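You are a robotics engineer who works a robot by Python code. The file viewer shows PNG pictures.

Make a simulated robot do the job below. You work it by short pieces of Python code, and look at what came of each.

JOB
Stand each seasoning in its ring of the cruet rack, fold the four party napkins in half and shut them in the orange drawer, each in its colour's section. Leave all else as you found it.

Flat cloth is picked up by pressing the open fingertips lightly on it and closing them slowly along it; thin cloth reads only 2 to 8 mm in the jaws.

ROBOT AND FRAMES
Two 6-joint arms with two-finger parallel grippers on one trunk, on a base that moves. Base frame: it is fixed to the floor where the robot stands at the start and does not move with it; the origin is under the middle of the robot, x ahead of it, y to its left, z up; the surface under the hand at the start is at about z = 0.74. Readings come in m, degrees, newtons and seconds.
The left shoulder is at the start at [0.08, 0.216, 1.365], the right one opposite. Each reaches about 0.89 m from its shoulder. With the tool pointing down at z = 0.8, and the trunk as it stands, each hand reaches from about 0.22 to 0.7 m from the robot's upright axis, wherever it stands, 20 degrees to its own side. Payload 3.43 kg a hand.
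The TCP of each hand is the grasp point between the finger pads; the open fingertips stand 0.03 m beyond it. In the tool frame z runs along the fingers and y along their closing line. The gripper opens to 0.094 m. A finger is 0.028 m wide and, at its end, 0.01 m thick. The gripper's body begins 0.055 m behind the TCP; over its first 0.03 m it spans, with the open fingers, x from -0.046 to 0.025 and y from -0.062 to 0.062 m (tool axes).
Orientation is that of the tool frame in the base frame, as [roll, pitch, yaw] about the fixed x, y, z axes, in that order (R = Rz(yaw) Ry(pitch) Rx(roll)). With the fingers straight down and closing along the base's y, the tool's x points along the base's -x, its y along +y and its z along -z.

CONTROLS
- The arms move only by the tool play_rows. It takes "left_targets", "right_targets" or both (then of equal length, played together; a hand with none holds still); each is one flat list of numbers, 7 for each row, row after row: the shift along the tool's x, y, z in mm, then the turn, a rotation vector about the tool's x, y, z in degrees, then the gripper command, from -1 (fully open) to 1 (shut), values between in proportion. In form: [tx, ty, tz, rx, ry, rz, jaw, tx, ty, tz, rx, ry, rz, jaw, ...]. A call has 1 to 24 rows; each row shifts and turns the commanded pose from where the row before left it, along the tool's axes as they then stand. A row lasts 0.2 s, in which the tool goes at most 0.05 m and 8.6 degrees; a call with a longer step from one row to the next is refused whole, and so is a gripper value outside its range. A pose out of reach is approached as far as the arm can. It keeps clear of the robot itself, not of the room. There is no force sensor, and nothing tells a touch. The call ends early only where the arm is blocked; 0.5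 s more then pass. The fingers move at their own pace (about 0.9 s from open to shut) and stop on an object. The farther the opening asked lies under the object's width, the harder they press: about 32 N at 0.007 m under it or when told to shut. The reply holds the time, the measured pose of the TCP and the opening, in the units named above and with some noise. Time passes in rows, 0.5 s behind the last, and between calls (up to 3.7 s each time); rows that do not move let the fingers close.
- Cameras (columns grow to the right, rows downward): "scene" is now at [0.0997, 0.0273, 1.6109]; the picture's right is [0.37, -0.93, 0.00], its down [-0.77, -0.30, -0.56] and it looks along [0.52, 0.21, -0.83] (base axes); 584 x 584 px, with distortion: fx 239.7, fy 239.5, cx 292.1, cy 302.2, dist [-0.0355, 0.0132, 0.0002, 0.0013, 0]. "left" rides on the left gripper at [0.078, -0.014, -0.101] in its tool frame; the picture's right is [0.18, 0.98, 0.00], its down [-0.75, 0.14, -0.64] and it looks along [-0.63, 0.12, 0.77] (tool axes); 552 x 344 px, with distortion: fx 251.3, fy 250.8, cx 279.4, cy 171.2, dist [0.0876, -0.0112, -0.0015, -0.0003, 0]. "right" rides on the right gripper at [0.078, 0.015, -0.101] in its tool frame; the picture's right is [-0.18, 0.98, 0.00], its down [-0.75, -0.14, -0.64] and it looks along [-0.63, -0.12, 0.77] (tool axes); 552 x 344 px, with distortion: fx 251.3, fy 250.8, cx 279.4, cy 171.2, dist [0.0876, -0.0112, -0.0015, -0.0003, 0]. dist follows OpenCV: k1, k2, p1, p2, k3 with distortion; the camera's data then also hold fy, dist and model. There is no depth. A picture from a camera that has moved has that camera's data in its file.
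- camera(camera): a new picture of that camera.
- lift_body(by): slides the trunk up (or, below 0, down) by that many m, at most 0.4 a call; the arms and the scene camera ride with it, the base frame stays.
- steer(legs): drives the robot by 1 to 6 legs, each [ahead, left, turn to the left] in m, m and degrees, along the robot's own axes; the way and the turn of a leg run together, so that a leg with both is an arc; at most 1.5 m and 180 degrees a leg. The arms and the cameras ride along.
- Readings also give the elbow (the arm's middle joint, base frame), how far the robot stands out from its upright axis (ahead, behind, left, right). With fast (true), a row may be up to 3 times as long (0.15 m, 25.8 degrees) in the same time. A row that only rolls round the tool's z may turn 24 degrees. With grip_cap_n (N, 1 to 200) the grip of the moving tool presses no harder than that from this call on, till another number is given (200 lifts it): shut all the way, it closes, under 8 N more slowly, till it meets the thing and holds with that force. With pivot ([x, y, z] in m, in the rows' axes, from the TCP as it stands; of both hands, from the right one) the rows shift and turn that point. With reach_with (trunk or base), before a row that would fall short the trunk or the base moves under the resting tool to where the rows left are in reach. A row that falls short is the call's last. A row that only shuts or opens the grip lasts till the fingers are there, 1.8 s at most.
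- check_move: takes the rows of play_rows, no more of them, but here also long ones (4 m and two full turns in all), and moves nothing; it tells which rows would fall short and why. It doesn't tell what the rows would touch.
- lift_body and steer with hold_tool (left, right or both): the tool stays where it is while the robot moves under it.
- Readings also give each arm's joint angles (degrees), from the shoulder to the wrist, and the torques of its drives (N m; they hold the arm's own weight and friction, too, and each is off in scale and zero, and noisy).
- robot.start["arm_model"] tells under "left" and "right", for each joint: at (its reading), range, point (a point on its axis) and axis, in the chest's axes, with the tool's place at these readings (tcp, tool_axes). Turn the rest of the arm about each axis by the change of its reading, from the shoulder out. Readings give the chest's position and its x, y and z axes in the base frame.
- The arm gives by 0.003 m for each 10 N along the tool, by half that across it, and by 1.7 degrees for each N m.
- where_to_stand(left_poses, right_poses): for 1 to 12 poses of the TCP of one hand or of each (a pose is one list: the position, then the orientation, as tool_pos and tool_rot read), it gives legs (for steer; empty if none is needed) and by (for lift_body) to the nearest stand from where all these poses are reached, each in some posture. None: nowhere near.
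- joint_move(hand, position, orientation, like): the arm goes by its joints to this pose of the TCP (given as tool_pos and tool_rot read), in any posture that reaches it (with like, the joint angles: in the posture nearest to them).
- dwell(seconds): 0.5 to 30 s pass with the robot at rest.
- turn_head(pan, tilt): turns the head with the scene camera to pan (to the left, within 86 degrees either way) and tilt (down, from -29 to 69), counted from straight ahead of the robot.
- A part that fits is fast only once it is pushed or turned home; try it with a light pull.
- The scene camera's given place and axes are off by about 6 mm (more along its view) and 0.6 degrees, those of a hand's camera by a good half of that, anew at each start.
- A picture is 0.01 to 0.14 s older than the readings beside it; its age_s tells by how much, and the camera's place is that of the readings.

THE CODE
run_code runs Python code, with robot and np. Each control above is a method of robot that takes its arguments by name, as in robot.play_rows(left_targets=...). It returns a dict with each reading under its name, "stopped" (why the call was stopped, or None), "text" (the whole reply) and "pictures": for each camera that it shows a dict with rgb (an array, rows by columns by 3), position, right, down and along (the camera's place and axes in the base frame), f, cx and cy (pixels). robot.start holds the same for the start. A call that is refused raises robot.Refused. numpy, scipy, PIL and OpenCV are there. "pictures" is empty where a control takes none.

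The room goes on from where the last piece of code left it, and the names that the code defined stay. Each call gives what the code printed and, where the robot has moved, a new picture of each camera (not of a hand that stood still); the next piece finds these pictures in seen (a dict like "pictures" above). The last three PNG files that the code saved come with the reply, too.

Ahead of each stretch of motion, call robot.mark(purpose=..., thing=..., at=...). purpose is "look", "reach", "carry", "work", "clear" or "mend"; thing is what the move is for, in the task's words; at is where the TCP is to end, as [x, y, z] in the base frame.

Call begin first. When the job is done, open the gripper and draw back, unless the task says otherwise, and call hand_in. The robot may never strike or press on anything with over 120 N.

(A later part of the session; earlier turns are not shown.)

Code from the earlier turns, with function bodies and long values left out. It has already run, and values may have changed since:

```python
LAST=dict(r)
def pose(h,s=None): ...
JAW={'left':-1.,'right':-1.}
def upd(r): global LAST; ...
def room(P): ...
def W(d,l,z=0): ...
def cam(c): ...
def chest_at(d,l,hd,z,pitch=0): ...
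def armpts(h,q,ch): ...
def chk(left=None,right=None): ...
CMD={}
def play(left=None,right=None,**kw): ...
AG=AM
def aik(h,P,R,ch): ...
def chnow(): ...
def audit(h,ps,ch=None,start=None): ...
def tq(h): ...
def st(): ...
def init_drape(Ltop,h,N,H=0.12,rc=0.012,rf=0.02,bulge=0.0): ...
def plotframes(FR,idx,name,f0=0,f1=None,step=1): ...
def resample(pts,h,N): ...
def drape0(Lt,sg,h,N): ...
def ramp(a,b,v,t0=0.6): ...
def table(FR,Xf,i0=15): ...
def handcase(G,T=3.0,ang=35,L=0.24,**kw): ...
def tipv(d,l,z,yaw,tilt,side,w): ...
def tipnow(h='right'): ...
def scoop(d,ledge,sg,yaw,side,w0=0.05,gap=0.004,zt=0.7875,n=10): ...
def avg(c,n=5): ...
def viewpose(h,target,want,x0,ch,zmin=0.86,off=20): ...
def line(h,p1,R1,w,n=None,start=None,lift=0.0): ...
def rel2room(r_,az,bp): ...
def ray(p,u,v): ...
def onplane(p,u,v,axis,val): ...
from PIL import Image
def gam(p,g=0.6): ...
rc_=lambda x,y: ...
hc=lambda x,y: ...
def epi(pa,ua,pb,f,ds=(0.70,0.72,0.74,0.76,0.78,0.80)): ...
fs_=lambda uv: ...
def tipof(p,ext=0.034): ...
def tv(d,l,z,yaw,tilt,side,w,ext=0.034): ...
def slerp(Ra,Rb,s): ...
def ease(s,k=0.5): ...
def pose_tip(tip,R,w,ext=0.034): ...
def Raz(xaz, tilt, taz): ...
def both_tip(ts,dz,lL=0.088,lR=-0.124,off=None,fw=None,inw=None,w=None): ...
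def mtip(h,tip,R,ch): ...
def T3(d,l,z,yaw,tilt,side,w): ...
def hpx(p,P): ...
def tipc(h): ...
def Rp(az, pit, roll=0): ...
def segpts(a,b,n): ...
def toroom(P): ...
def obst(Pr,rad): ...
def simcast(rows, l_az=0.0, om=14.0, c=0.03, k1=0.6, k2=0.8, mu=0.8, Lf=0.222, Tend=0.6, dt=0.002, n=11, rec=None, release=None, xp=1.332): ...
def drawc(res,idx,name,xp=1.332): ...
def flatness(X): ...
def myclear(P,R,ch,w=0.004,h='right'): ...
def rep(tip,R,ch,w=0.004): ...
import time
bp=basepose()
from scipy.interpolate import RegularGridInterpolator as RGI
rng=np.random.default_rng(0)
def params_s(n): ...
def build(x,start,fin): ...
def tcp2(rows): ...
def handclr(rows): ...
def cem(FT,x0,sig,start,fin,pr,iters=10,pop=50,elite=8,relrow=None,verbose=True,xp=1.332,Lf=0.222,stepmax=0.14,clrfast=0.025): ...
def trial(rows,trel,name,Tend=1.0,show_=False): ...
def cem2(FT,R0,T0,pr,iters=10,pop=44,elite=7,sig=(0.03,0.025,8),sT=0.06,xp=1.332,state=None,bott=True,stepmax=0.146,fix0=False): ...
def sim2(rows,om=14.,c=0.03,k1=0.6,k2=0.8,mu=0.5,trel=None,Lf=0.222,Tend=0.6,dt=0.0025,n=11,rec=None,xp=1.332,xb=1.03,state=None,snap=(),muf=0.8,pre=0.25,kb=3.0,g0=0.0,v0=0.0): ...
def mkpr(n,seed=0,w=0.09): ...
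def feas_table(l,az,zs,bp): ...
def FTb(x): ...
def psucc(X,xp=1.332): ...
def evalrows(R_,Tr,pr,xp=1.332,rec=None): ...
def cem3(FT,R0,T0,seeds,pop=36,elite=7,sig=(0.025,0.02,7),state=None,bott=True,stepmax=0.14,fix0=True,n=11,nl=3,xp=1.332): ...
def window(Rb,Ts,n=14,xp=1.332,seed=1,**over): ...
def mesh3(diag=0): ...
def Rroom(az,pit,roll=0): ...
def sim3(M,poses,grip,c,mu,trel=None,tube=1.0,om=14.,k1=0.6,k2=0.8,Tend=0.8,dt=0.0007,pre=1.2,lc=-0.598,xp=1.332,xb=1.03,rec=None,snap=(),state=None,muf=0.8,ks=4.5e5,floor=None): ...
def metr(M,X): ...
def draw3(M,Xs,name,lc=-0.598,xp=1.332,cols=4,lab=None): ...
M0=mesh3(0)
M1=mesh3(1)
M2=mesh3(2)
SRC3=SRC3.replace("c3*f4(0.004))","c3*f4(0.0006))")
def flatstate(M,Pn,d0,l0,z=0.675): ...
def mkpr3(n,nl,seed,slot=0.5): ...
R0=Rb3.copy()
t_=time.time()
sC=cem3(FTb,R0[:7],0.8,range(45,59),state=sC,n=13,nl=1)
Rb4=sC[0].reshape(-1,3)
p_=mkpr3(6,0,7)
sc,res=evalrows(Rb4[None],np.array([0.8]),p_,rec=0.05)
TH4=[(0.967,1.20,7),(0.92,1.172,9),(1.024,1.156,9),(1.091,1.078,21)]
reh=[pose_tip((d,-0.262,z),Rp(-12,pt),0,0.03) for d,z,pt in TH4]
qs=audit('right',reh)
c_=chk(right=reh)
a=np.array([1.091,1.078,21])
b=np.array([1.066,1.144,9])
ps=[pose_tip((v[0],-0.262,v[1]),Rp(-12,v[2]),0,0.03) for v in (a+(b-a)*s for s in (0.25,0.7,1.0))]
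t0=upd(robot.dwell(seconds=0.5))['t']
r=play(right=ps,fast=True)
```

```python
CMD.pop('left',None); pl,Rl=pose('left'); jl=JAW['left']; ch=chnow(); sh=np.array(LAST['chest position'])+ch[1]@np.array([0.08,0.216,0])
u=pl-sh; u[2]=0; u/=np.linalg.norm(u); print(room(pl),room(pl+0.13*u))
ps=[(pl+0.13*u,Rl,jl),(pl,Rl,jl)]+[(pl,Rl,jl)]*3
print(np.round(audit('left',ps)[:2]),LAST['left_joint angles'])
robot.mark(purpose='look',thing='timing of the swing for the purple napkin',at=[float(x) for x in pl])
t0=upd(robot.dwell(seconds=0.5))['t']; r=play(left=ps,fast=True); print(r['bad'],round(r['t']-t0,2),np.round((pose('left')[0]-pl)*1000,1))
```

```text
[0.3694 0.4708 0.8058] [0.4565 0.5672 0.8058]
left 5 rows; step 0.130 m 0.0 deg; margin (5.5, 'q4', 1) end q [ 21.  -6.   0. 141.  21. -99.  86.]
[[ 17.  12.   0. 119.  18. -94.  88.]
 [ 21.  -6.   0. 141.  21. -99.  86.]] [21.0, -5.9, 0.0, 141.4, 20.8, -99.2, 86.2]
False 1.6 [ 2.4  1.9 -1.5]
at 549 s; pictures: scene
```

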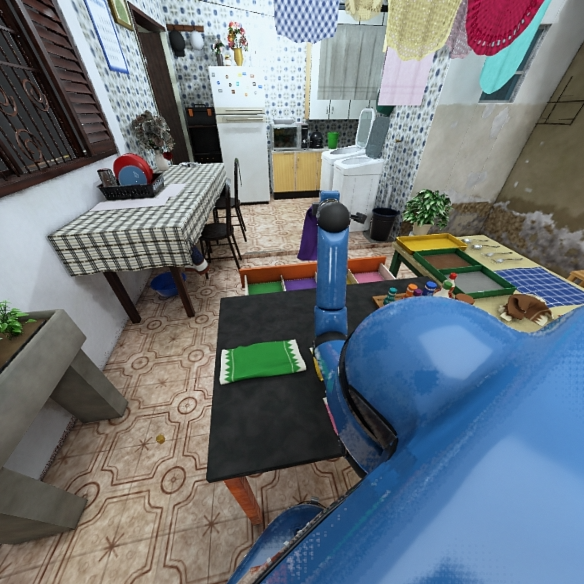

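```python
def feas_table(l,az,zs,bp):
    ch=chest_at(*bp,zs); ds=np.arange(0.84,1.30,0.02); zz=np.arange(0.78,1.30,0.02); pp=np.arange(-20,71,10.)
    M=np.zeros((len(ds),len(zz),len(pp),7))
    for k_,pt in enumerate(pp):
        R=Rp(az,pt)
        for i,d in enumerate(ds):
            for j,z in enumerate(zz):
                P=W(d,l,z)-0.03*R[:,2]; q,m=aik('right',P,R,ch); ap=armpts('right',q,ch)
                M[i,j,k_]=(np.delete(m,2).min(),ap[1][2]-0.79-0.055,q[3],q[0],q[1],q[3],q[5])
    return RGI((ds,zz,pp),M,bounds_error=False,fill_value=-50)
FTp=feas_table(-0.575,-25,1.15,bp); FTu=feas_table(-0.262,-12,1.124,bp)
def project(FT,R_,qmax=10.8,mmin=2.5):
    pop,K,_=R_.shape
    for i in range(K):
        R_[:,i]=np.clip(R_[:,i],[0.85,0.80,-18],[1.27,1.27,68])
        for _2 in range(14):
            F=FT(R_[:,i]); bad=F[:,0]<mmin
            if not bad.any(): break
            far_=F[:,2]<60; R_[:,i,0]-=np.where(bad&far_,np.where(F[:,0]<-8,0.012,0.003),0); R_[:,i,2]-=np.where(bad&~far_,1.5,0)
        if i:
            q0=FT(R_[:,i-1])[:,3:]
            for _ in range(3):
                dq=np.abs(FT(R_[:,i])[:,3:]-q0).max(1); st_=np.linalg.norm(tcp2(R_[:,i])-tcp2(R_[:,i-1]),axis=1)
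                f=np.minimum(1,np.minimum(qmax/(dq+1e-9),0.143/(st_+1e-9))); R_[:,i]=R_[:,i-1]+(R_[:,i]-R_[:,i-1])*f[:,None]
    return R_
def mkpr(n,seed=0,w=0.09):
    g=np.random.default_rng(seed); L=lambda a,b:g.permutation(np.linspace(a,b,n))
    return dict(om=L(10,17),c=L(0.016,0.03),k1=L(0.6,1.7),k2=L(0.1,1.8),mu=L(0.25,0.9),dl=np.linspace(-w,w,n),g0=np.where(np.arange(n)%2==0,1.0,0.003),muf=L(0.3,1.0),v0=L(-0.04,0.04))
def cem4(FT,R0,T0,seeds,pop=32,elite=6,sig=(0.02,0.025,6),state=None,bott=True,fix0=False,n=12,nl=0,xp=1.332):
    K=len(R0)
    if state is None: m=R0.ravel().copy(); s=np.tile(sig,K).astype(float)
    else: m,s=state
    if fix0: s[:3]=0
    for sd in seeds:
        pr=mkpr3(n,nl,sd); Xs=m+s*rng.standard_normal((pop,len(m))); Xs[0]=m
        R_=project(FT,Xs.reshape(pop,K,3).copy()); Xs=R_.reshape(pop,-1); F=FT(R_.reshape(-1,3)).reshape(pop,K,-1)
        pen=np.maximum(2.0-F[...,0],0).sum(1)*0.05+np.maximum(0.03-F[...,1],0).sum(1)*10+np.maximum(0.02-handclr(R_),0).sum(1)*20+np.maximum(1.04-R_[:,0,1],0)*5
        if bott: pen+=np.maximum(0.93-R_[...,1],0).sum(1)*5
        sc,res=evalrows(R_,np.full(pop,T0),pr,xp=xp,rec=0.04); ext=flatness(res['X'])[0].reshape(sc.shape); sc=sc+0.5*ext
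        if bott:
            hb=sum(((X[...,0]<0.95)&(X[...,0]>0.78)&(X[...,1]<np.where(X[...,0]<0.86,0.96,0.89))).any(1) for t,X in res['frames'] if t<T0+0.1).reshape(sc.shape); sc=sc-0.03*hb
        score=sc@pr['wt']-pen-0.115; o=np.argsort(-score)[:elite]; print('%.2f/%.2f'%(score[0],score[o[0]]),end=' ')
        m=0.75*Xs[o].mean(0)+0.25*m; s=0.3*Xs[o].std(0)+0.7*s
    print(); print(np.round(m.reshape(K,3),3).tolist()); return m,s
F_,B_=np.array([1.135,1.09,12]),np.array([1.01,1.11,30]); Mi=(F_+B_)/2
R0=np.array([B_,Mi,F_,Mi,B_,Mi,F_,[1.13,1.05,20],[1.10,1.0,25]]); R0=project(FTp,R0[None].copy())[0]; print(np.round(R0,3).tolist()); print(np.round(FTp(R0)[:,3:]))
window(R0,np.arange(1.0,1.5,0.04),n=14,g0=np.ones(14))
p_=mkpr(6,2); p_['dl']*=0; sc,res=evalrows(R0[None],np.array([1.3]),p_,rec=0.05); drawc(res,range(6),'c.png')
```

```text
[[1.01, 1.11, 30.0], [1.045, 1.104, 24.916], [1.077, 1.099, 20.367], [1.072, 1.1, 21.0], [1.037, 1.106, 26.048], [1.072, 1.1, 21.0], [1.103, 1.095, 16.637], [1.128, 1.053, 19.802], [1.1, 1.0, 25.0]]
[[ 77.  60.  81. -82.]
 [ 75.  60.  76. -71.]
 [ 73.  60.  70. -62.]
 [ 73.  60.  71. -63.]
 [ 75.  60.  77. -74.]
 [ 73.  60.  71. -63.]
 [ 72.  61.  64. -53.]
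 [ 71.  64.  53. -47.]
 [ 72.  58.  59. -53.]]
1.00:0.29 1.04:0.28 1.08:0.26 1.12:0.25 1.16:0.28 1.20:0.31 1.24:0.36 1.28:0.41 1.32:0.42 1.36:0.56 1.40:0.45 1.44:0.30 1.48:0.29
at 549 s; pictures: c.png
```

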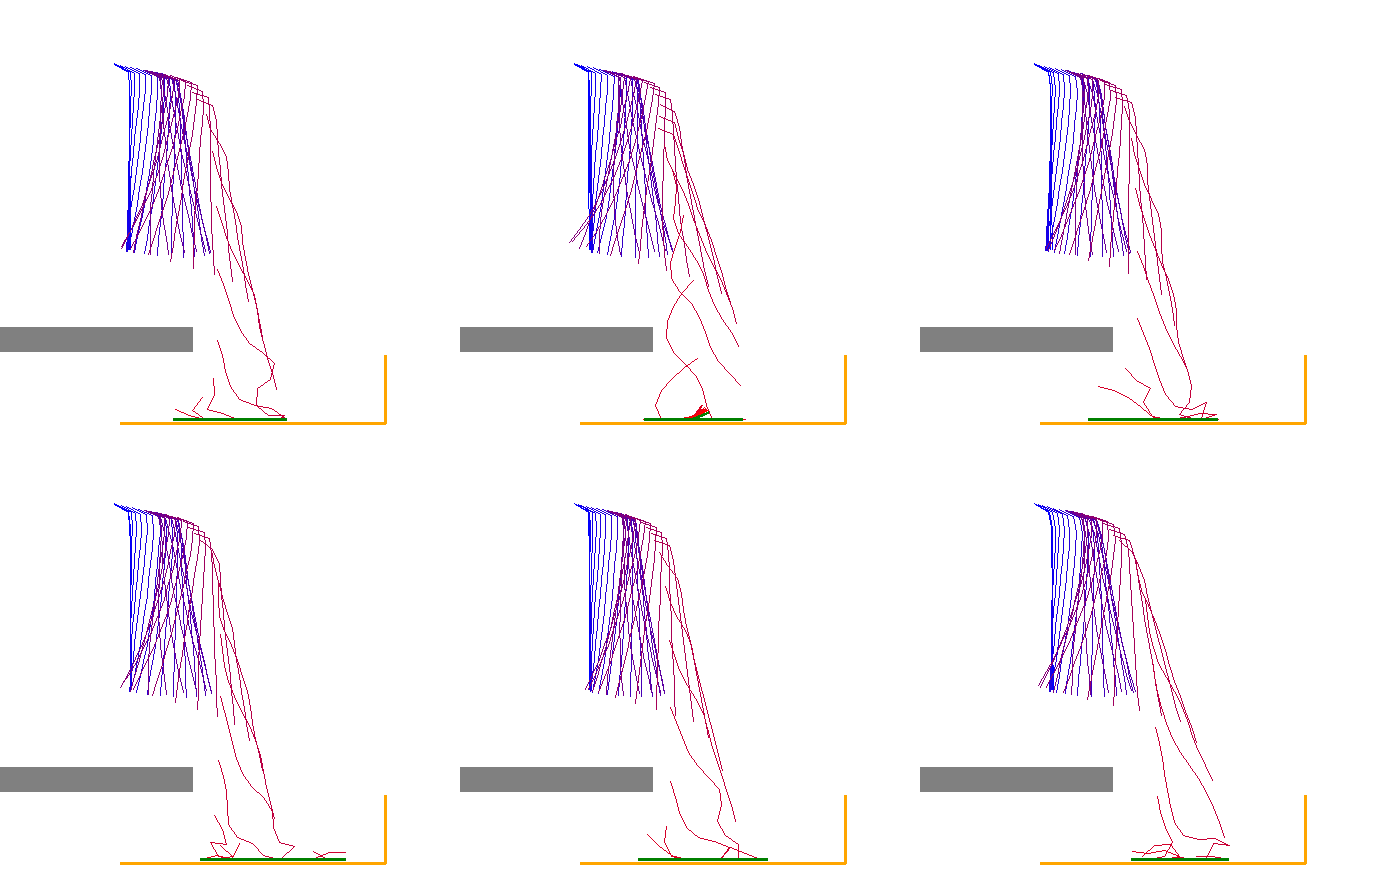

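```python
m_=AG['right']; print({k:(np.round(v,3) if k!='rng' else None) for k,v in m_.items()})
def shoulder(bp,zs):
    c,C=chest_at(*bp,zs); return room(c+C@m_['S'])
def fkp(Q,S,l):
    a1=np.radians(Q[...,0]+m_['o1']); a2=np.radians(Q[...,0]+Q[...,1]+m_['o2']); a3=np.radians(Q[...,0]+Q[...,1]+m_['of']+Q[...,2]); L3=m_['L3']+0.03
    r=m_['L1']*np.sin(a1)+m_['L2']*np.sin(a2)+L3*np.sin(a3); z=S[2]-m_['L1']*np.cos(a1)-m_['L2']*np.cos(a2)-L3*np.cos(a3)
    d=S[0]+np.sqrt(np.maximum(r*r-(l-S[1])**2,1e-4)); return np.stack([d,z,90-np.degrees(a3)],-1),S[2]-m_['L1']*np.cos(a1),np.degrees(np.arctan2(l-S[1],d-S[0]))
Sx=shoulder(bp,1.124); print(Sx,fkp(np.array([47.4,108.7,-75.6]),Sx,-0.262))
def cem5(S,l,Q0,T0,seeds,pop=32,elite=6,state=None,bott=True,n=12,nl=0,xp=1.332,qmax=10.8,sq=4.0,fix0=False):
    K=len(Q0)
    if state is None: m=np.vstack([Q0[:1],np.diff(Q0,axis=0)]).ravel().astype(float); s=np.full(K*3,sq); s[:3]=5
    else: m,s=state
    if fix0: s[:3]=0
    def dec(Xs):
        D=Xs.reshape(len(Xs),K,3).copy(); D[:,1:]=np.clip(D[:,1:],-qmax,qmax); Q=D.copy()
        for i in range(K):
            if i: Q[:,i]=Q[:,i-1]+D[:,i]
            Q[:,i]=np.clip(Q[:,i],[-8,50.5,-112],[120,144,-12])
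        return Q
    for sd in seeds:
        pr=mkpr3(n,nl,sd); Xs=m+s*rng.standard_normal((pop,len(m))); Xs[0]=m; Q=dec(Xs); Xs=np.concatenate([Q[:,:1],np.diff(Q,axis=1)],1).reshape(pop,-1)
        R_,ze,az=fkp(Q,S,l); stp=np.linalg.norm(np.diff(tcp2(R_),axis=1),axis=2)
        pen=np.maximum(0.875-ze,0).sum(1)*10+np.maximum(0.02-handclr(R_),0).sum(1)*20+np.maximum(1.04-R_[:,0,1],0)*5+np.maximum(stp-0.135,0).sum(1)*20+np.maximum(np.abs(np.diff(R_[...,2],axis=1))-24,0).sum(1)*0.05
        if bott: pen+=np.maximum(0.93-R_[...,1],0).sum(1)*5
        sc,res=evalrows(R_,np.full(pop,T0),pr,xp=xp,rec=0.04); ext=flatness(res['X'])[0].reshape(sc.shape); sc=sc+0.5*ext
        if bott:
            hb=sum(((X[...,0]<0.95)&(X[...,0]>0.78)&(X[...,1]<np.where(X[...,0]<0.86,0.96,0.89))).any(1) for t,X in res['frames'] if t<T0+0.1).reshape(sc.shape); sc=sc-0.03*hb
        score=sc@pr['wt']-pen-0.115; o=np.argsort(-score)[:elite]; print('%.2f/%.2f'%(score[0],score[o[0]]),end=' ')
        m=0.75*Xs[o].mean(0)+0.25*m; s=0.3*Xs[o].std(0)+0.7*s
    Q=dec(m[None])[0]; R_=fkp(Q,S,l)[0]; print(); print(np.round(Q,1).tolist()); print(np.round(R_,3).tolist()); return (m,s),Q,R_
for zs,Qf,dq in [(1.15,[62,56,-48],[-3,10.8,-10.8]),(1.15,[62,56,-48],[0,10.8,-10.8]),(1.3,[52,54,-45],[-10.8,10.8,-5]),(1.3,[52,54,-45],[-8,10.8,-10.8]),(1.1,[72,54,-45],[3,10.8,-10.8])]:
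    S_=shoulder(bp,zs); Qf=np.array(Qf,float); dq=np.array(dq); Q=np.array([Qf+k*dq for k in (2,1,0,1,2,1,0,0,0)]); R_,ze,az=fkp(Q,S_,-0.575); print(zs,np.round(R_[:3],3).tolist(),np.round(ze[:3],3))
    window(R_,np.arange(1.12,1.5,0.04),n=10,g0=np.ones(10))
```

```text
{'S': array([ 0.08 , -0.216,  0.   ]), 'L1': np.float64(0.364), 'L2': np.float64(0.32), 'L3': np.float64(0.205), 'o1': np.float64(5.838), 'o2': np.float64(-6.626), 'of': np.float64(0.006), 'rng': None, 'sg': np.int64(-1)}
[ 0.3859 -0.1407  1.1242] (array([1.06116834, 1.14278425, 9.49393541]), np.float64(0.9061380013629875), np.float64(-10.183565526015911))
1.15 [[1.043, 1.068, 25.994], [1.088, 1.059, 22.994], [1.124, 1.049, 19.994]] [0.978 0.995 1.013]
1.12:0.27 1.16:0.45 1.20:0.72 1.24:0.92 1.28:0.92 1.32:0.84 1.36:0.65 1.40:0.32 1.44:0.26 1.48:0.25
1.15 [[1.048, 1.15, 19.994], [1.092, 1.103, 19.994], [1.124, 1.049, 19.994]] [1.013 1.013 1.013]
1.12:0.26 1.16:0.34 1.20:0.68 1.24:0.79 1.28:0.82 1.32:0.75 1.36:0.51 1.40:0.29 1.44:0.26 1.48:0.25
1.3 [[0.952, 0.911, 38.994], [1.03, 0.973, 33.994], [1.093, 1.044, 28.994]] [1.006 1.052 1.106]
1.12:0.27 1.16:0.27 1.20:0.28 1.24:0.28 1.28:0.30 1.32:0.31 1.36:0.28 1.40:0.28 1.44:0.27 1.48:0.27
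1.3 [[0.958, 0.945, 44.994], [1.032, 0.991, 36.994], [1.093, 1.044, 28.994]] [1.029 1.065 1.106]
1.12:0.25 1.16:0.27 1.20:0.43 1.24:0.57 1.28:0.79 1.32:0.79 1.36:0.37 1.40:0.29 1.44:0.27 1.48:0.28
1.1 [[1.023, 1.317, 2.994], [1.089, 1.236, 5.994], [1.136, 1.144, 8.994]] [1.061 1.042 1.023]
1.12:0.33 1.16:0.64 1.20:0.77 1.24:0.65 1.28:0.67 1.32:0.77 1.36:0.95 1.40:0.77 1.44:0.31 1.48:0.26
at 549 s; pictures: none, as the robot has not moved
```

```python
S_=shoulder(bp,1.124); Qf=np.array([64,54,-46.]); dq=np.array([0,10.8,-10.8])
Q0=np.array([Qf+k*dq for k in (2,1,0.4,1.4,1.8,0.8,0,0,0)]); Q0[7,0]-=3; Q0[8,0]-=9
t_=time.time(); s5,Q5,R5=cem5(S_,-0.575,Q0,1.2,range(14),sq=3.5); print(time.time()-t_)
```

```text
0.26/0.73 0.58/0.67 0.57/0.68 0.70/0.71 0.73/0.73 0.61/0.70 0.69/0.69 0.71/0.74 0.63/0.71 0.69/0.71 0.64/0.69 0.71/0.75 0.62/0.67 0.77/0.77 
[[70.8, 75.5, -62.1], [76.5, 66.3, -55.1], [74.9, 63.6, -46.9], [76.6, 73.6, -54.6], [78.1, 73.6, -59.6], [77.5, 63.6, -49.3], [79.0, 54.8, -40.6], [82.1, 55.0, -38.9], [80.4, 54.3, -37.9]]
[[1.052, 1.259, 5.824], [1.078, 1.297, 2.27], [1.096, 1.286, -1.639], [1.039, 1.357, -5.7], [1.034, 1.356, -2.009], [1.087, 1.314, -1.81], [1.119, 1.297, -3.227], [1.105, 1.352, -8.168], [1.115, 1.326, -6.808]]
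49.949976444244385
at 549 s; pictures: none, as the robot has not moved
```

```python
t_=time.time(); s5,Q5,R5=cem5(S_,-0.575,Q0,1.2,range(14,28),state=s5); print(time.time()-t_)
window(R5,np.arange(1.0,1.6,0.04),n=20,g0=np.ones(20)); window(R5,np.arange(1.0,1.6,0.04),n=20,g0=np.zeros(20)+0.003)
p_=mkpr3(6,0,7); sc,res=evalrows(R5[None],np.array([1.2]),p_,rec=0.05); drawc(res,range(6),'c.png'); print(sc,p_['g0'])
```

```text
0.65/0.71 0.71/0.73 0.69/0.72 0.68/0.72 0.69/0.73 0.71/0.75 0.69/0.76 0.76/0.76 0.65/0.72 0.63/0.70 0.60/0.65 0.73/0.76 0.69/0.77 0.66/0.70 
[[69.2, 75.1, -62.7], [75.4, 66.2, -56.6], [73.7, 64.7, -49.7], [76.1, 74.8, -57.8], [79.8, 73.1, -66.0], [78.2, 63.6, -55.7], [79.2, 55.5, -48.1], [80.4, 56.2, -45.1], [79.7, 56.2, -42.6]]
[[1.057, 1.232, 8.427], [1.082, 1.274, 5.021], [1.095, 1.266, 1.279], [1.036, 1.345, -3.064], [1.028, 1.35, 3.108], [1.084, 1.297, 3.918], [1.116, 1.276, 3.376], [1.109, 1.311, -1.454], [1.111, 1.312, -3.338]]
48.78649687767029
1.00:0.26 1.04:0.29 1.08:0.41 1.12:0.76 1.16:0.89 1.20:0.91 1.24:0.93 1.28:0.84 1.32:0.53 1.36:0.33 1.40:0.26 1.44:0.27 1.48:0.28 1.52:0.29 1.56:0.29 1.60:0.31
1.00:0.60t 1.04:0.60t 1.08:0.60t 1.12:0.60t 1.16:0.60t 1.20:0.60t 1.24:0.60t 1.28:0.60t 1.32:0.60t 1.36:0.60t 1.40:0.60t 1.44:0.60t 1.48:0.60t 1.52:0.60t 1.56:0.60t 1.60:0.60t
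[[0.62545441 0.6        1.         0.6        0.6        0.62545441]] [1.    0.003 1.    0.003 0.003 1.   ]
at 549 s; pictures: c.png
```

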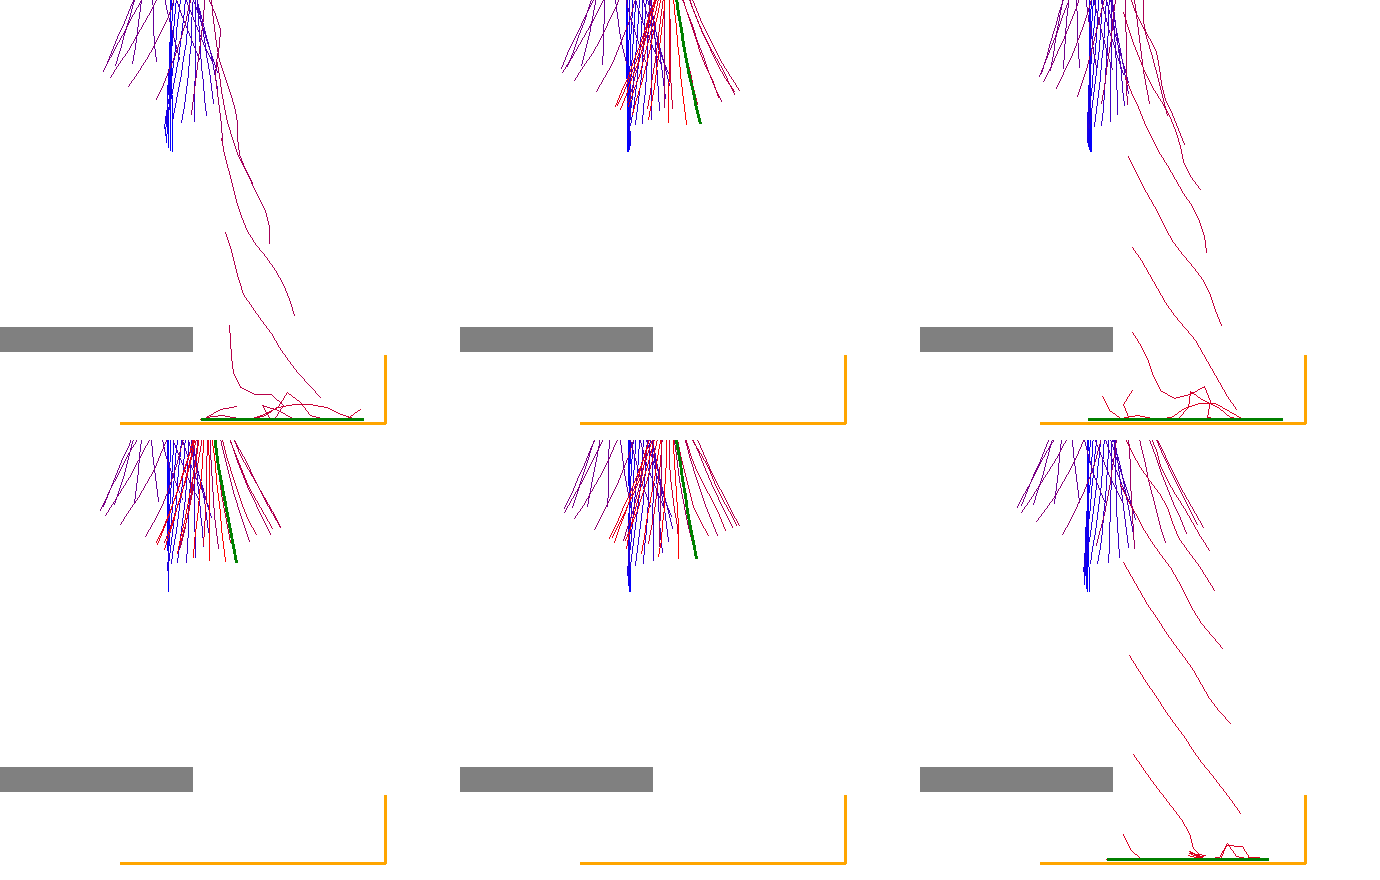

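```python
def lowest(l,roll,zs,dmin=1.105,clr=0.008,azo=(-8,0,8)):
    ch=chest_at(*bp,zs); az0=np.degrees(np.arctan2(l+0.141,1.12-0.386)); best=None
    for z in np.arange(0.77,0.90,0.005):
        for pt in range(10,62,4):
            for da in azo:
                R=Rp(az0+da,pt,roll)
                for d in (dmin,dmin+0.012,dmin+0.025):
                    P=W(d,l,z)-0.03*R[:,2]; q,m=aik('right',P,R,ch)
                    if np.delete(m,2).min()<1.0: continue
                    c=myclear(P,R,ch,0.012)
                    if c[1]>clr and c[3]>clr and (best is None or min(c[1],c[3])>best[0]): best=(min(c[1],c[3]),round(d,3),round(z,3),pt,round(az0+da),round(c[0],1),c[2],c[4])
        if best: return best
t_=time.time()
for l in (-0.54,-0.565,-0.59,-0.385,-0.42):
    for roll in (0,-45,-70,35):
        print(l,roll,lowest(l,roll,1.09))
    if time.time()-t_>100: break
```

```text
-0.54 0 (np.float64(0.011735398839119338), 1.105, np.float64(0.815), 34, -37, np.float64(2.6), 'teal', 'table')
-0.54 -45 (np.float64(0.011279889652523996), 1.105, np.float64(0.82), 34, -37, np.float64(3.2), 'teal', 'rack')
-0.54 -70 (np.float64(0.009573484081156275), 1.105, np.float64(0.815), 34, -37, np.float64(2.6), 'teal', 'table')
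-0.54 35 (np.float64(0.012334768221441639), 1.105, np.float64(0.845), 38, -21, np.float64(1.7), 'purple', 'rack')
-0.565 0 (np.float64(0.009721545199982695), 1.105, np.float64(0.83), 26, -38, np.float64(2.9), 'teal', 'rack')
-0.565 -45 (np.float64(0.01256326668763752), 1.105, np.float64(0.835), 30, -38, np.float64(1.4), 'teal', 'rack')
-0.565 -70 (np.float64(0.011226740728099656), 1.105, np.float64(0.835), 30, -38, np.float64(1.4), 'teal', 'rack')
-0.565 35 (np.float64(0.012187745728901245), 1.105, np.float64(0.855), 34, -30, np.float64(1.4), 'purple', 'rack')
-0.59 0 (np.float64(0.020730841610948368), 1.105, np.float64(0.865), 26, -31, np.float64(1.5), 'purple', 'orange')
-0.59 -45 (np.float64(0.008943234434957592), 1.105, np.float64(0.855), 22, -31, np.float64(2.1), 'teal', 'rack')
-0.59 -70 (np.float64(0.008128084515224529), 1.105, np.float64(0.855), 22, -31, np.float64(2.1), 'teal', 'rack')
-0.59 35 (np.float64(0.012057132142984539), 1.105, np.float64(0.875), 26, -39, np.float64(1.2), 'teal', 'rack')
-0.385 0 (np.float64(0.011786643167527474), 1.13, np.float64(0.8), 50, -10, np.float64(4.0), 'table', 'table')
-0.385 -45 (np.float64(0.010397048969999701), 1.13, np.float64(0.8), 50, -26, np.float64(3.9), 'table', 'table')
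-0.385 -70 (np.float64(0.010162854321216287), 1.13, np.float64(0.795), 50, -10, np.float64(2.1), 'table', 'table')
-0.385 35 (np.float64(0.009735194241780275), 1.13, np.float64(0.795), 50, -26, np.float64(3.5), 'table', 'table')
-0.42 0 (np.float64(0.009576375275099044), 1.13, np.float64(0.8), 46, -13, np.float64(3.2), 'table', 'table')
-0.42 -45 (np.float64(0.008650538114783779), 1.13, np.float64(0.8), 46, -29, np.float64(3.1), 'table', 'table')
-0.42 -70 (np.float64(0.008134307375209801), 1.13, np.float64(0.795), 46, -13, np.float64(1.4), 'table', 'table')
-0.42 35 (np.float64(0.008532553521875165), 1.13, np.float64(0.795), 46, -29, np.float64(2.6), 'table', 'table')
at 549 s; pictures: none, as the robot has not moved
```

```python
def statics(cases,prs,meshes,lc=-0.598,l0=-0.644,keep=False):
    R={}; last=None
    for mi_,M in enumerate(meshes):
        P_=[];G_=[];C_=[];MU=[]
        for name,g,fin_ in cases:
            for c,mu in prs:
                a=np.array([1.10+g[0],l0+g[1],0.675,g[2],0,0]); e=np.array(fin_,float); b=e.copy(); b[0]=1.19
                P_.append([a+(b-a)*s for s in (0,0.33,0.66,1)]+[b+(e-b)*s for s in (0.33,0.66,1)]); G_.append(g); C_.append(c); MU.append(mu)
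        o=sim3(M,np.array(P_),np.array(G_),C_,MU,trel=1.8,Tend=1.45,state=flatstate(M,len(P_),1.10,l0),snap=(1.75,),lc=lc,xp=1.40,xb=1.0)
        mt=metr(M,o['X']); pre_=o['snaps'][1.75][...,0].max(0); n=len(prs)
        for i,(name,g,f) in enumerate(cases): R.setdefault(i,[]).append(np.c_[mt[n*i:n*i+n],pre_[n*i:n*i+n]])
        last=(M,o)
    for i,(name,g,f) in enumerate(cases):
        v=np.vstack(R[i]); print('%-16s'%name,'area %.2f'%v[:,0].mean(),np.round(np.sort(v[:,0]),2),'open %.2f fold %.2f h %.3f far %.3f'%(v[:,1].mean(),v[:,2].mean(),v[:,3].mean(),v[:,7].mean()))
    return last
cases=[('y%.3f r%d'%(y,ro),(0.024,y,0),(1.105,lt,z,-33,32,ro)) for y,lt,z in [(0.059,-0.565,0.83),(0.08,-0.552,0.822),(0.105,-0.54,0.815)] for ro in (-70,-35,0,25)]
prs=[(0.018,0.3),(0.018,0.7),(0.024,0.3),(0.024,0.7)]
t_=time.time(); M,o=statics(cases,prs,(M0,M1,M2)); print(time.time()-t_)
ix=[4*i+3 for i in (0,2,8,10)]; draw3(M,[o['snaps'][1.75][:,p] for p in ix]+[o['X'][:,p] for p in ix],'c.png')
```

```text
y0.059 r-70      area 0.57 [0.44 0.48 0.49 0.51 0.53 0.58 0.59 0.6  0.64 0.66 0.66 0.69] open 0.42 fold 0.41 h 0.024 far 1.222
y0.059 r-35      area 0.53 [0.5  0.5  0.5  0.5  0.51 0.51 0.51 0.53 0.56 0.59 0.59 0.59] open 0.15 fold 0.18 h 0.008 far 1.202
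y0.059 r0        area 0.56 [0.51 0.51 0.51 0.51 0.54 0.58 0.58 0.59 0.59 0.59 0.59 0.62] open 0.23 fold 0.24 h 0.014 far 1.220
y0.059 r25       area 0.57 [0.47 0.51 0.52 0.53 0.57 0.57 0.57 0.6  0.6  0.61 0.65 0.65] open 0.38 fold 0.37 h 0.058 far 1.248
y0.080 r-70      area 0.56 [0.44 0.47 0.47 0.5  0.51 0.53 0.56 0.57 0.64 0.64 0.67 0.67] open 0.50 fold 0.44 h 0.037 far 1.242
y0.080 r-35      area 0.54 [0.42 0.5  0.5  0.5  0.51 0.51 0.56 0.58 0.59 0.59 0.59 0.62] open 0.38 fold 0.34 h 0.036 far 1.240
y0.080 r0        area 0.55 [0.43 0.47 0.47 0.52 0.53 0.53 0.55 0.59 0.59 0.6  0.63 0.63] open 0.38 fold 0.41 h 0.045 far 1.244
y0.080 r25       area 0.53 [0.46 0.46 0.49 0.49 0.5  0.52 0.53 0.53 0.56 0.59 0.62 0.66] open 0.48 fold 0.36 h 0.050 far 1.252
y0.105 r-70      area 0.56 [0.43 0.47 0.49 0.51 0.51 0.52 0.53 0.6  0.6  0.64 0.69 0.75] open 0.65 fold 0.45 h 0.046 far 1.252
y0.105 r-35      area 0.59 [0.49 0.5  0.51 0.51 0.52 0.57 0.59 0.59 0.6  0.65 0.75 0.75] open 0.59 fold 0.38 h 0.028 far 1.255
y0.105 r0        area 0.58 [0.48 0.5  0.5  0.54 0.55 0.56 0.58 0.59 0.59 0.59 0.68 0.76] open 0.70 fold 0.39 h 0.045 far 1.263
y0.105 r25       area 0.61 [0.48 0.49 0.51 0.51 0.52 0.54 0.54 0.59 0.66 0.71 0.88 0.9 ] open 0.64 fold 0.47 h 0.056 far 1.264
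37.119544506073
at 549 s; pictures: c.png
```

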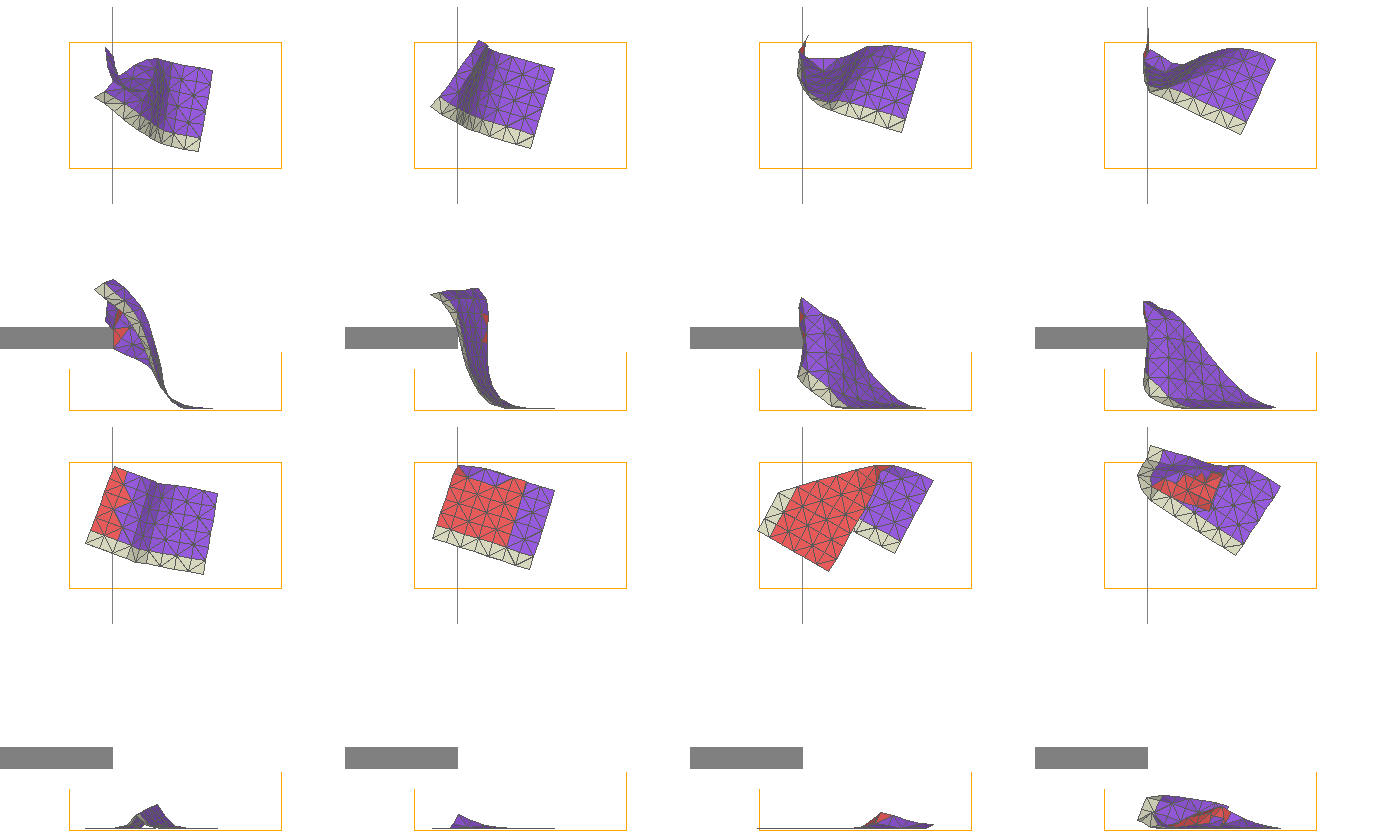

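```python
def psucc2(res,xp=1.332):
    X=res['X']; ext,mn,mx,hh=flatness(X); Pn=len(ext); e0=np.full(Pn,np.nan)
    for t,Y in res['frames']:
        nw=np.isnan(e0)&(Y[:,:4,1].max(1)<0.715); e0[nw]=(Y[nw,:,0].max(1)-Y[nw,:,0].min(1))
    e=np.minimum(ext,np.nan_to_num(e0,nan=0.1)+0.015); e=0.7*e+0.3*ext
    tab=(X[...,1]>0.785).mean(1); out=(X[...,0]>xp+0.004).mean(1)
    p=np.interp(e/0.242,[0.3,0.5,0.6,0.7,0.8,0.9,1.0],[0.1,0.2,0.28,0.45,0.75,0.95,1.0]); p=np.where(out>0,0.3-0.5*out,p); p=np.where(tab>0,0.25,p)
    return np.nan_to_num(p),e
def evalrows(R_,Tr,pr,xp=1.332,rec=0.02):
    pop,K,_=R_.shape; n=len(pr['om']); tr=(np.repeat(Tr,n)+np.tile(2/pr['om']+pr['dl'],pop))
    res=sim2(np.repeat(R_,n,0),**{a:np.tile(v,pop) for a,v in pr.items() if a not in('dl','wt')},trel=tr,Tend=tr.max()-(K-1)*0.2+0.55,xp=xp,rec=0.02,kb=8.0)
    p,e=psucc2(res,xp); res['e']=e.reshape(pop,n); return p.reshape(pop,n),res
def window(Rb,Ts,n=14,xp=1.332,seed=1,**over):
    p_=mkpr(n,seed); p_['dl']=np.zeros(n); p_.update(over)
    sc,res=evalrows(np.tile(Rb,(len(Ts),1,1)),np.array(Ts),p_,xp=xp); print(' '.join('%.2f:%.2f'%(T,s.mean()) for T,s in zip(Ts,sc)))
def cem5(S,l,Q0,T0,seeds,pop=32,elite=6,state=None,bott=True,n=12,nl=0,xp=1.332,qmax=10.8,sq=4.0,fix0=False,zmin=0.87):
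    K=len(Q0)
    if state is None: m=np.vstack([Q0[:1],np.diff(Q0,axis=0)]).ravel().astype(float); s=np.full(K*3,sq); s[:3]=3
    else: m,s=state
    if fix0: s[:3]=0
    def dec(Xs):
        D=Xs.reshape(len(Xs),K,3).copy(); D[:,1:]=np.clip(D[:,1:],-qmax,qmax); D[:,1:,0]=np.clip(D[:,1:,0],-9.5,9.5); Q=D.copy()
        for i in range(K):
            if i: Q[:,i]=Q[:,i-1]+D[:,i]
            Q[:,i]=np.clip(Q[:,i],[-8,50.5,-112],[120,144,-12])
        return Q
    for sd in seeds:
        pr=mkpr3(n,nl,sd); Xs=m+s*rng.standard_normal((pop,len(m))); Xs[0]=m; Q=dec(Xs); Xs2=np.concatenate([Q[:,:1],np.diff(Q,axis=1)],1).reshape(pop,-1); Xs=Xs2+np.clip(Xs-Xs2,-2.5,2.5)
        R_,ze,az=fkp(Q,S,l); stp=np.linalg.norm(np.diff(tcp2(R_),axis=1),axis=2)
        pen=np.maximum(0.875-ze,0).sum(1)*10+np.maximum(0.02-handclr(R_),0).sum(1)*10+np.maximum(1.04-R_[:,0,1],0)*5+np.maximum(stp-0.14,0).sum(1)*5+np.maximum(np.abs(np.diff(R_[...,2],axis=1))-24,0).sum(1)*0.03+np.maximum(zmin-R_[...,1],0).sum(1)*5
        pen+=np.maximum(R_[:,int(round(T0/0.2)),1]-1.08,0)*1.0
        sc,res=evalrows(R_,np.full(pop,T0),pr,xp=xp)
        if bott:
            hb=sum(((X[...,0]<0.95)&(X[...,0]>0.78)&(X[...,1]<np.where(X[...,0]<0.86,0.96,0.89))).any(1) for t,X in res['frames'] if t<T0+0.1).reshape(sc.shape); sc=sc-0.015*hb
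        score=(sc-0.5*res['hit'].reshape(sc.shape))@pr['wt']-pen; o=np.argsort(-score)[:elite]; print('%.2f/%.2f'%(score[0],score[o[0]]),end=' ')
        m=0.75*Xs[o].mean(0)+0.25*m; s=0.25*Xs[o].std(0)+0.75*s
    Q=dec(m[None])[0]; R_=fkp(Q,S,l)[0]; print(); print(np.round(Q,1).tolist()); print(np.round(R_,3).tolist()); return (m,s),Q,R_
Qf=np.array([64,53,-46.]); dq=np.array([-1,10.8,-10.8])
Q0=np.array([Qf+k*dq for k in (2,1,0.3,1.3,2,1,0.3,1.3,2,1,0,0,0)]); Q0[11,0]-=7; Q0[12,0]-=12; Q0[11:,2]+=6
R_=fkp(Q0,S_,-0.575)[0]; print(np.round(R_,3).tolist()); window(R_,np.arange(1.9,2.4,0.04),g0=np.ones(14))
t_=time.time(); s5,Q5,R5=cem5(S_,-0.575,Q0,2.0,range(13),sq=2.5); print(time.time()-t_)
```

```text
[[1.06, 1.108, 20.994], [1.101, 1.073, 19.994], [1.124, 1.046, 19.294], [1.09, 1.084, 20.294], [1.06, 1.108, 20.994], [1.101, 1.073, 19.994], [1.124, 1.046, 19.294], [1.09, 1.084, 20.294], [1.06, 1.108, 20.994], [1.101, 1.073, 19.994], [1.133, 1.033, 18.994], [1.124, 0.951, 19.994], [1.102, 0.878, 24.994]]
1.90:0.16 1.94:0.20 1.98:0.37 2.02:0.55 2.06:0.79 2.10:0.83 2.14:0.76 2.18:0.57 2.22:0.41 2.26:0.29 2.30:0.20 2.34:0.16 2.38:0.14
0.49/0.50 0.44/0.46 0.37/0.45 0.63/0.63 0.53/0.60 0.61/0.61 0.66/0.67 0.50/0.55 0.59/0.66 0.68/0.72 0.56/0.66 0.56/0.66 0.66/0.67 
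[[63.4, 77.3, -71.9], [68.5, 67.5, -61.1], [70.8, 58.2, -56.3], [68.6, 69.0, -67.1], [68.8, 79.3, -77.9], [71.0, 68.5, -71.6], [72.0, 59.1, -65.1], [69.5, 69.9, -75.9], [67.7, 75.2, -85.8], [70.6, 64.4, -75.0], [72.0, 54.3, -66.7], [68.8, 56.3, -57.2], [60.6, 57.7, -60.0]]
[[1.045, 1.133, 21.159], [1.087, 1.167, 15.076], [1.115, 1.141, 17.292], [1.074, 1.158, 19.464], [1.024, 1.198, 19.8], [1.066, 1.171, 22.075], [1.098, 1.133, 23.944], [1.055, 1.145, 26.419], [1.019, 1.124, 32.868], [1.068, 1.12, 29.945], [1.101, 1.086, 30.469], [1.117, 1.092, 22.096], [1.094, 0.973, 31.698]]
105.36628675460815
at 549 s; pictures: none, as the robot has not moved
```

```python
t_=time.time(); s5,Q5,R5=cem5(S_,-0.575,Q0,2.0,range(13,29),state=s5); print(time.time()-t_)
window(R5,np.arange(1.8,2.4,0.04),n=16,g0=np.ones(16)); window(R5,np.arange(1.8,2.4,0.04),n=16,g0=np.zeros(16)+0.003)
p_=mkpr3(6,0,7); sc,res=evalrows(R5[None],np.array([2.0]),p_); res['frames']=[f for f in res['frames'] if f[0]>1.7][::2]; drawc(res,range(6),'c.png'); print(sc,p_['g0'])
```

```text
0.56/0.57 0.63/0.66 0.58/0.72 0.47/0.60 0.77/0.84 0.64/0.67 0.74/0.79 0.65/0.68 0.66/0.70 0.65/0.72 0.65/0.68 0.55/0.62 0.59/0.62 0.61/0.63 0.76/0.76 0.62/0.66 
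[[63.9, 76.5, -73.9], [70.3, 67.6, -63.1], [71.6, 60.4, -58.7], [68.0, 71.2, -69.5], [69.2, 80.2, -80.3], [72.0, 69.4, -75.3], [73.3, 60.0, -69.2], [71.4, 70.8, -80.0], [68.4, 76.1, -90.7], [71.2, 65.3, -79.9], [72.2, 56.5, -71.2], [70.6, 59.5, -63.5], [61.1, 59.8, -66.6]]
[[1.044, 1.125, 23.528], [1.082, 1.186, 15.153], [1.106, 1.162, 16.717], [1.065, 1.158, 20.296], [1.016, 1.201, 20.962], [1.056, 1.177, 23.961], [1.088, 1.145, 25.803], [1.042, 1.162, 27.786], [1.003, 1.124, 36.199], [1.054, 1.118, 33.433], [1.088, 1.092, 32.443], [1.101, 1.122, 23.418], [1.079, 0.976, 35.666]]
101.22074890136719
1.80:0.24 1.84:0.21 1.88:0.18 1.92:0.30 1.96:0.58 2.00:0.88 2.04:0.93 2.08:0.91 2.12:0.85 2.16:0.65 2.20:0.39 2.24:0.30 2.28:0.25 2.32:0.24 2.36:0.24
1.80:0.58 1.84:0.59 1.88:0.63 1.92:0.59 1.96:0.64 2.00:0.79 2.04:0.71 2.08:0.82 2.12:0.90 2.16:0.69 2.20:0.55 2.24:0.40 2.28:0.27 2.32:0.21 2.36:0.24
[[0.15848985 0.31061541 0.39418477 0.60169035 1.         1.        ]] [1.    0.003 1.    0.003 0.003 1.   ]
at 549 s; pictures: c.png
```

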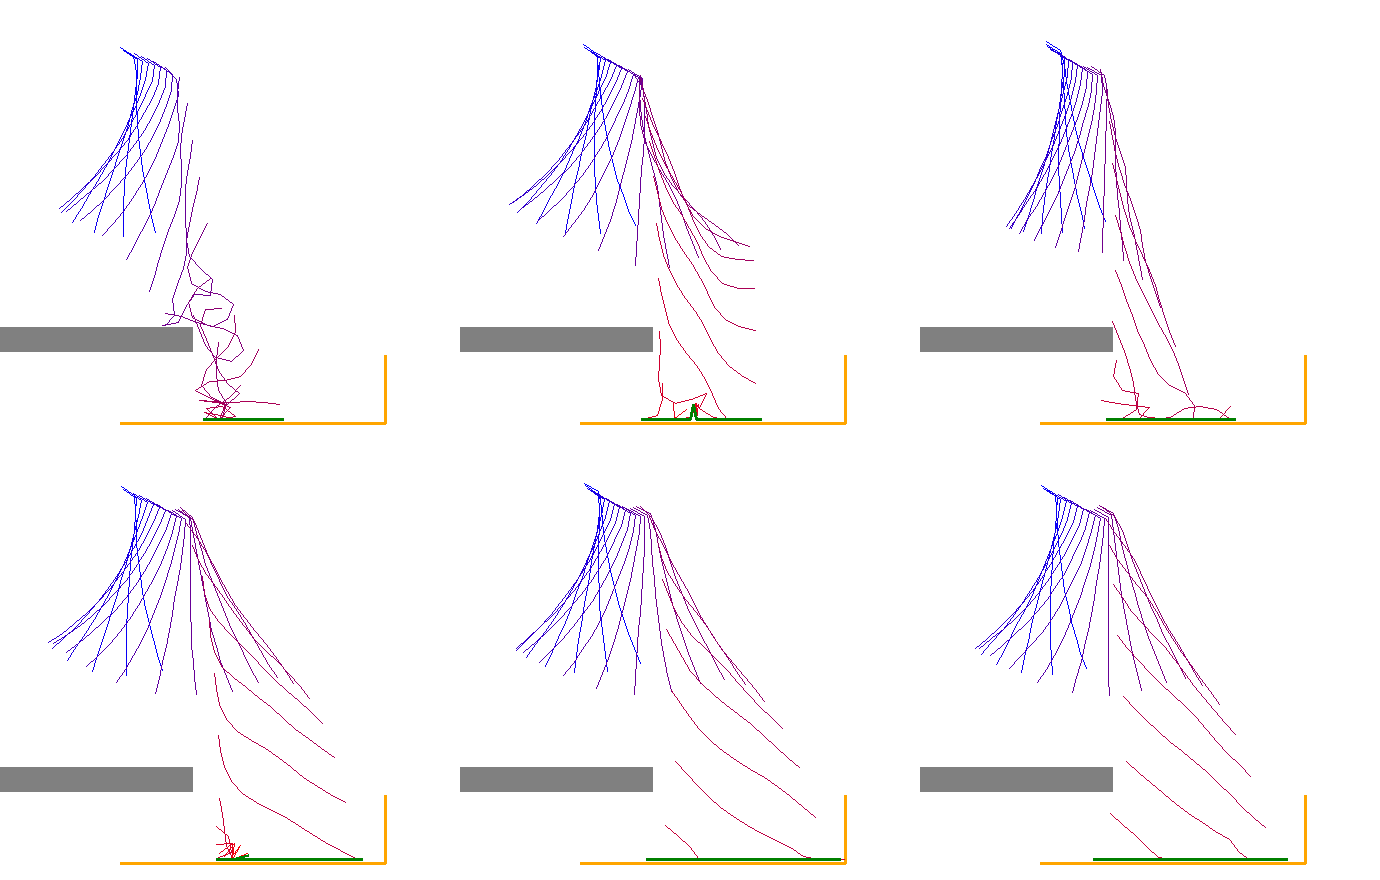

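```python
S4=SRC3[SRC3.index('def sim3'):SRC3.index('def metr')].replace('def sim3(','def sim4(').replace('floor=None):','floor=None,fold=1.0,beta=0.0,xg=0.025):')
S4=S4.replace("    def frames(y):","""    fold=A(fold); beta=np.radians(A(beta)); pin=np.broadcast_to(((u[:,0]<xg)&(np.abs(u[:,1]-LY/2)<0.045)&(np.abs(u[:,1]-LY/2)>0.01))[:,None],(N,Pn)); yy_=(u[:,1]-LY/2)[:,None]; xx_=(u[:,0]-0.02)[:,None]
    def mkloc(s):
        a=np.radians(84)*s*np.abs(fold)[None]; lat=yy_*np.cos(a); dn_=(np.abs(yy_)-0.03)*np.sin(a)*np.sign(fold)[None]
        return np.stack([-lat,xx_*np.sin(beta)[None]+dn_*np.cos(beta)[None],xx_*np.cos(beta)[None]-dn_*np.sin(beta)[None]],2)
    loc=mkloc(0.0 if state is None else 1.0)
    def frames(y):""")
S4=S4.replace("y0=y.copy(); y0[:,4]=90;","y0=y.copy(); y0[:,4]=90-np.degrees(beta);").replace("if t<0: yy=y.copy(); yy[:,4]=90+(y[:,4]-90)*min(1,(t+pre)/(0.4*pre))","if t<0: yy=y.copy(); b0=90-np.degrees(beta); yy[:,4]=b0+(y[:,4]-b0)*np.clip((t+0.6*pre)/(0.3*pre),0,1); loc=mkloc(min(1,(t+pre)/(0.35*pre)))")
S4=S4.replace("if anyfree:","if False:"); exec(S4)
cs=np.array([0.018,0.024]); P_=[];FO=[];BE=[];C_=[]
seq=lambda l:[[1.12,l,1.05,0,15,0],[1.125,l,1.0,0,15,0],[1.125,l,0.95,0,15,0],[1.125,l,0.91,0,18,0],[1.12,l,0.88,0,20,0],[1.115,l,0.855,0,24,0],[1.11,l,0.84,0,26,0],[1.105,l,0.83,0,28,0]]
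for fo in (1,-1):
    for be in (20,40):
        for c in cs: P_.append(seq(-0.598)); FO.append(fo); BE.append(be); C_.append(c)
for nm,M in (('M0',M0),('M2',M2)):
    t_=time.time(); o=sim4(M,np.array(P_),(0,0,0),C_,0.4,trel=2.0,Tend=1.4,fold=FO,beta=BE,pre=1.6,snap=(0,1.95)); print(time.time()-t_); print(np.round(metr(M,o['X']),2))
    draw3(M,[o['snaps'][t][:,p] for t in (0,1.95) for p in (1,3,5,7)]+[o['X'][:,p] for p in (1,3,5,7)],nm+'.png')
```

```text
5.338664770126343
[[ 0.34  0.37  0.39  0.04  1.08  1.18 -0.61]
 [ 0.48  0.08  0.04  0.02  1.09  1.23 -0.61]
 [ 0.5   0.18  0.17  0.02  1.05  1.2  -0.62]
 [ 0.42  0.17  0.17  0.    1.1   1.24 -0.61]
 [ 0.56  0.37  0.67  0.04  1.04  1.21 -0.6 ]
 [ 0.5   0.    0.    0.    1.07  1.21 -0.59]
 [ 0.42  0.24  0.44  0.05  1.08  1.23 -0.6 ]
 [ 0.5   0.    0.    0.    1.04  1.22 -0.6 ]]
6.076711654663086
[[ 0.44  0.6   0.34  0.04  1.08  1.2  -0.58]
 [ 0.59  0.17  0.17  0.    1.07  1.23 -0.6 ]
 [ 0.4   0.39  0.17  0.03  1.09  1.2  -0.59]
 [ 0.5   0.17  0.17  0.    1.08  1.21 -0.6 ]
 [ 0.29  0.46  0.42  0.04  1.07  1.18 -0.6 ]
 [ 0.59  0.17  0.17  0.    1.08  1.25 -0.59]
 [ 0.35  0.18  0.16  0.03  1.1   1.21 -0.6 ]
 [ 0.5   0.    0.    0.01  1.05  1.21 -0.6 ]]
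at 549 s; pictures: M0.png, M2.png
```

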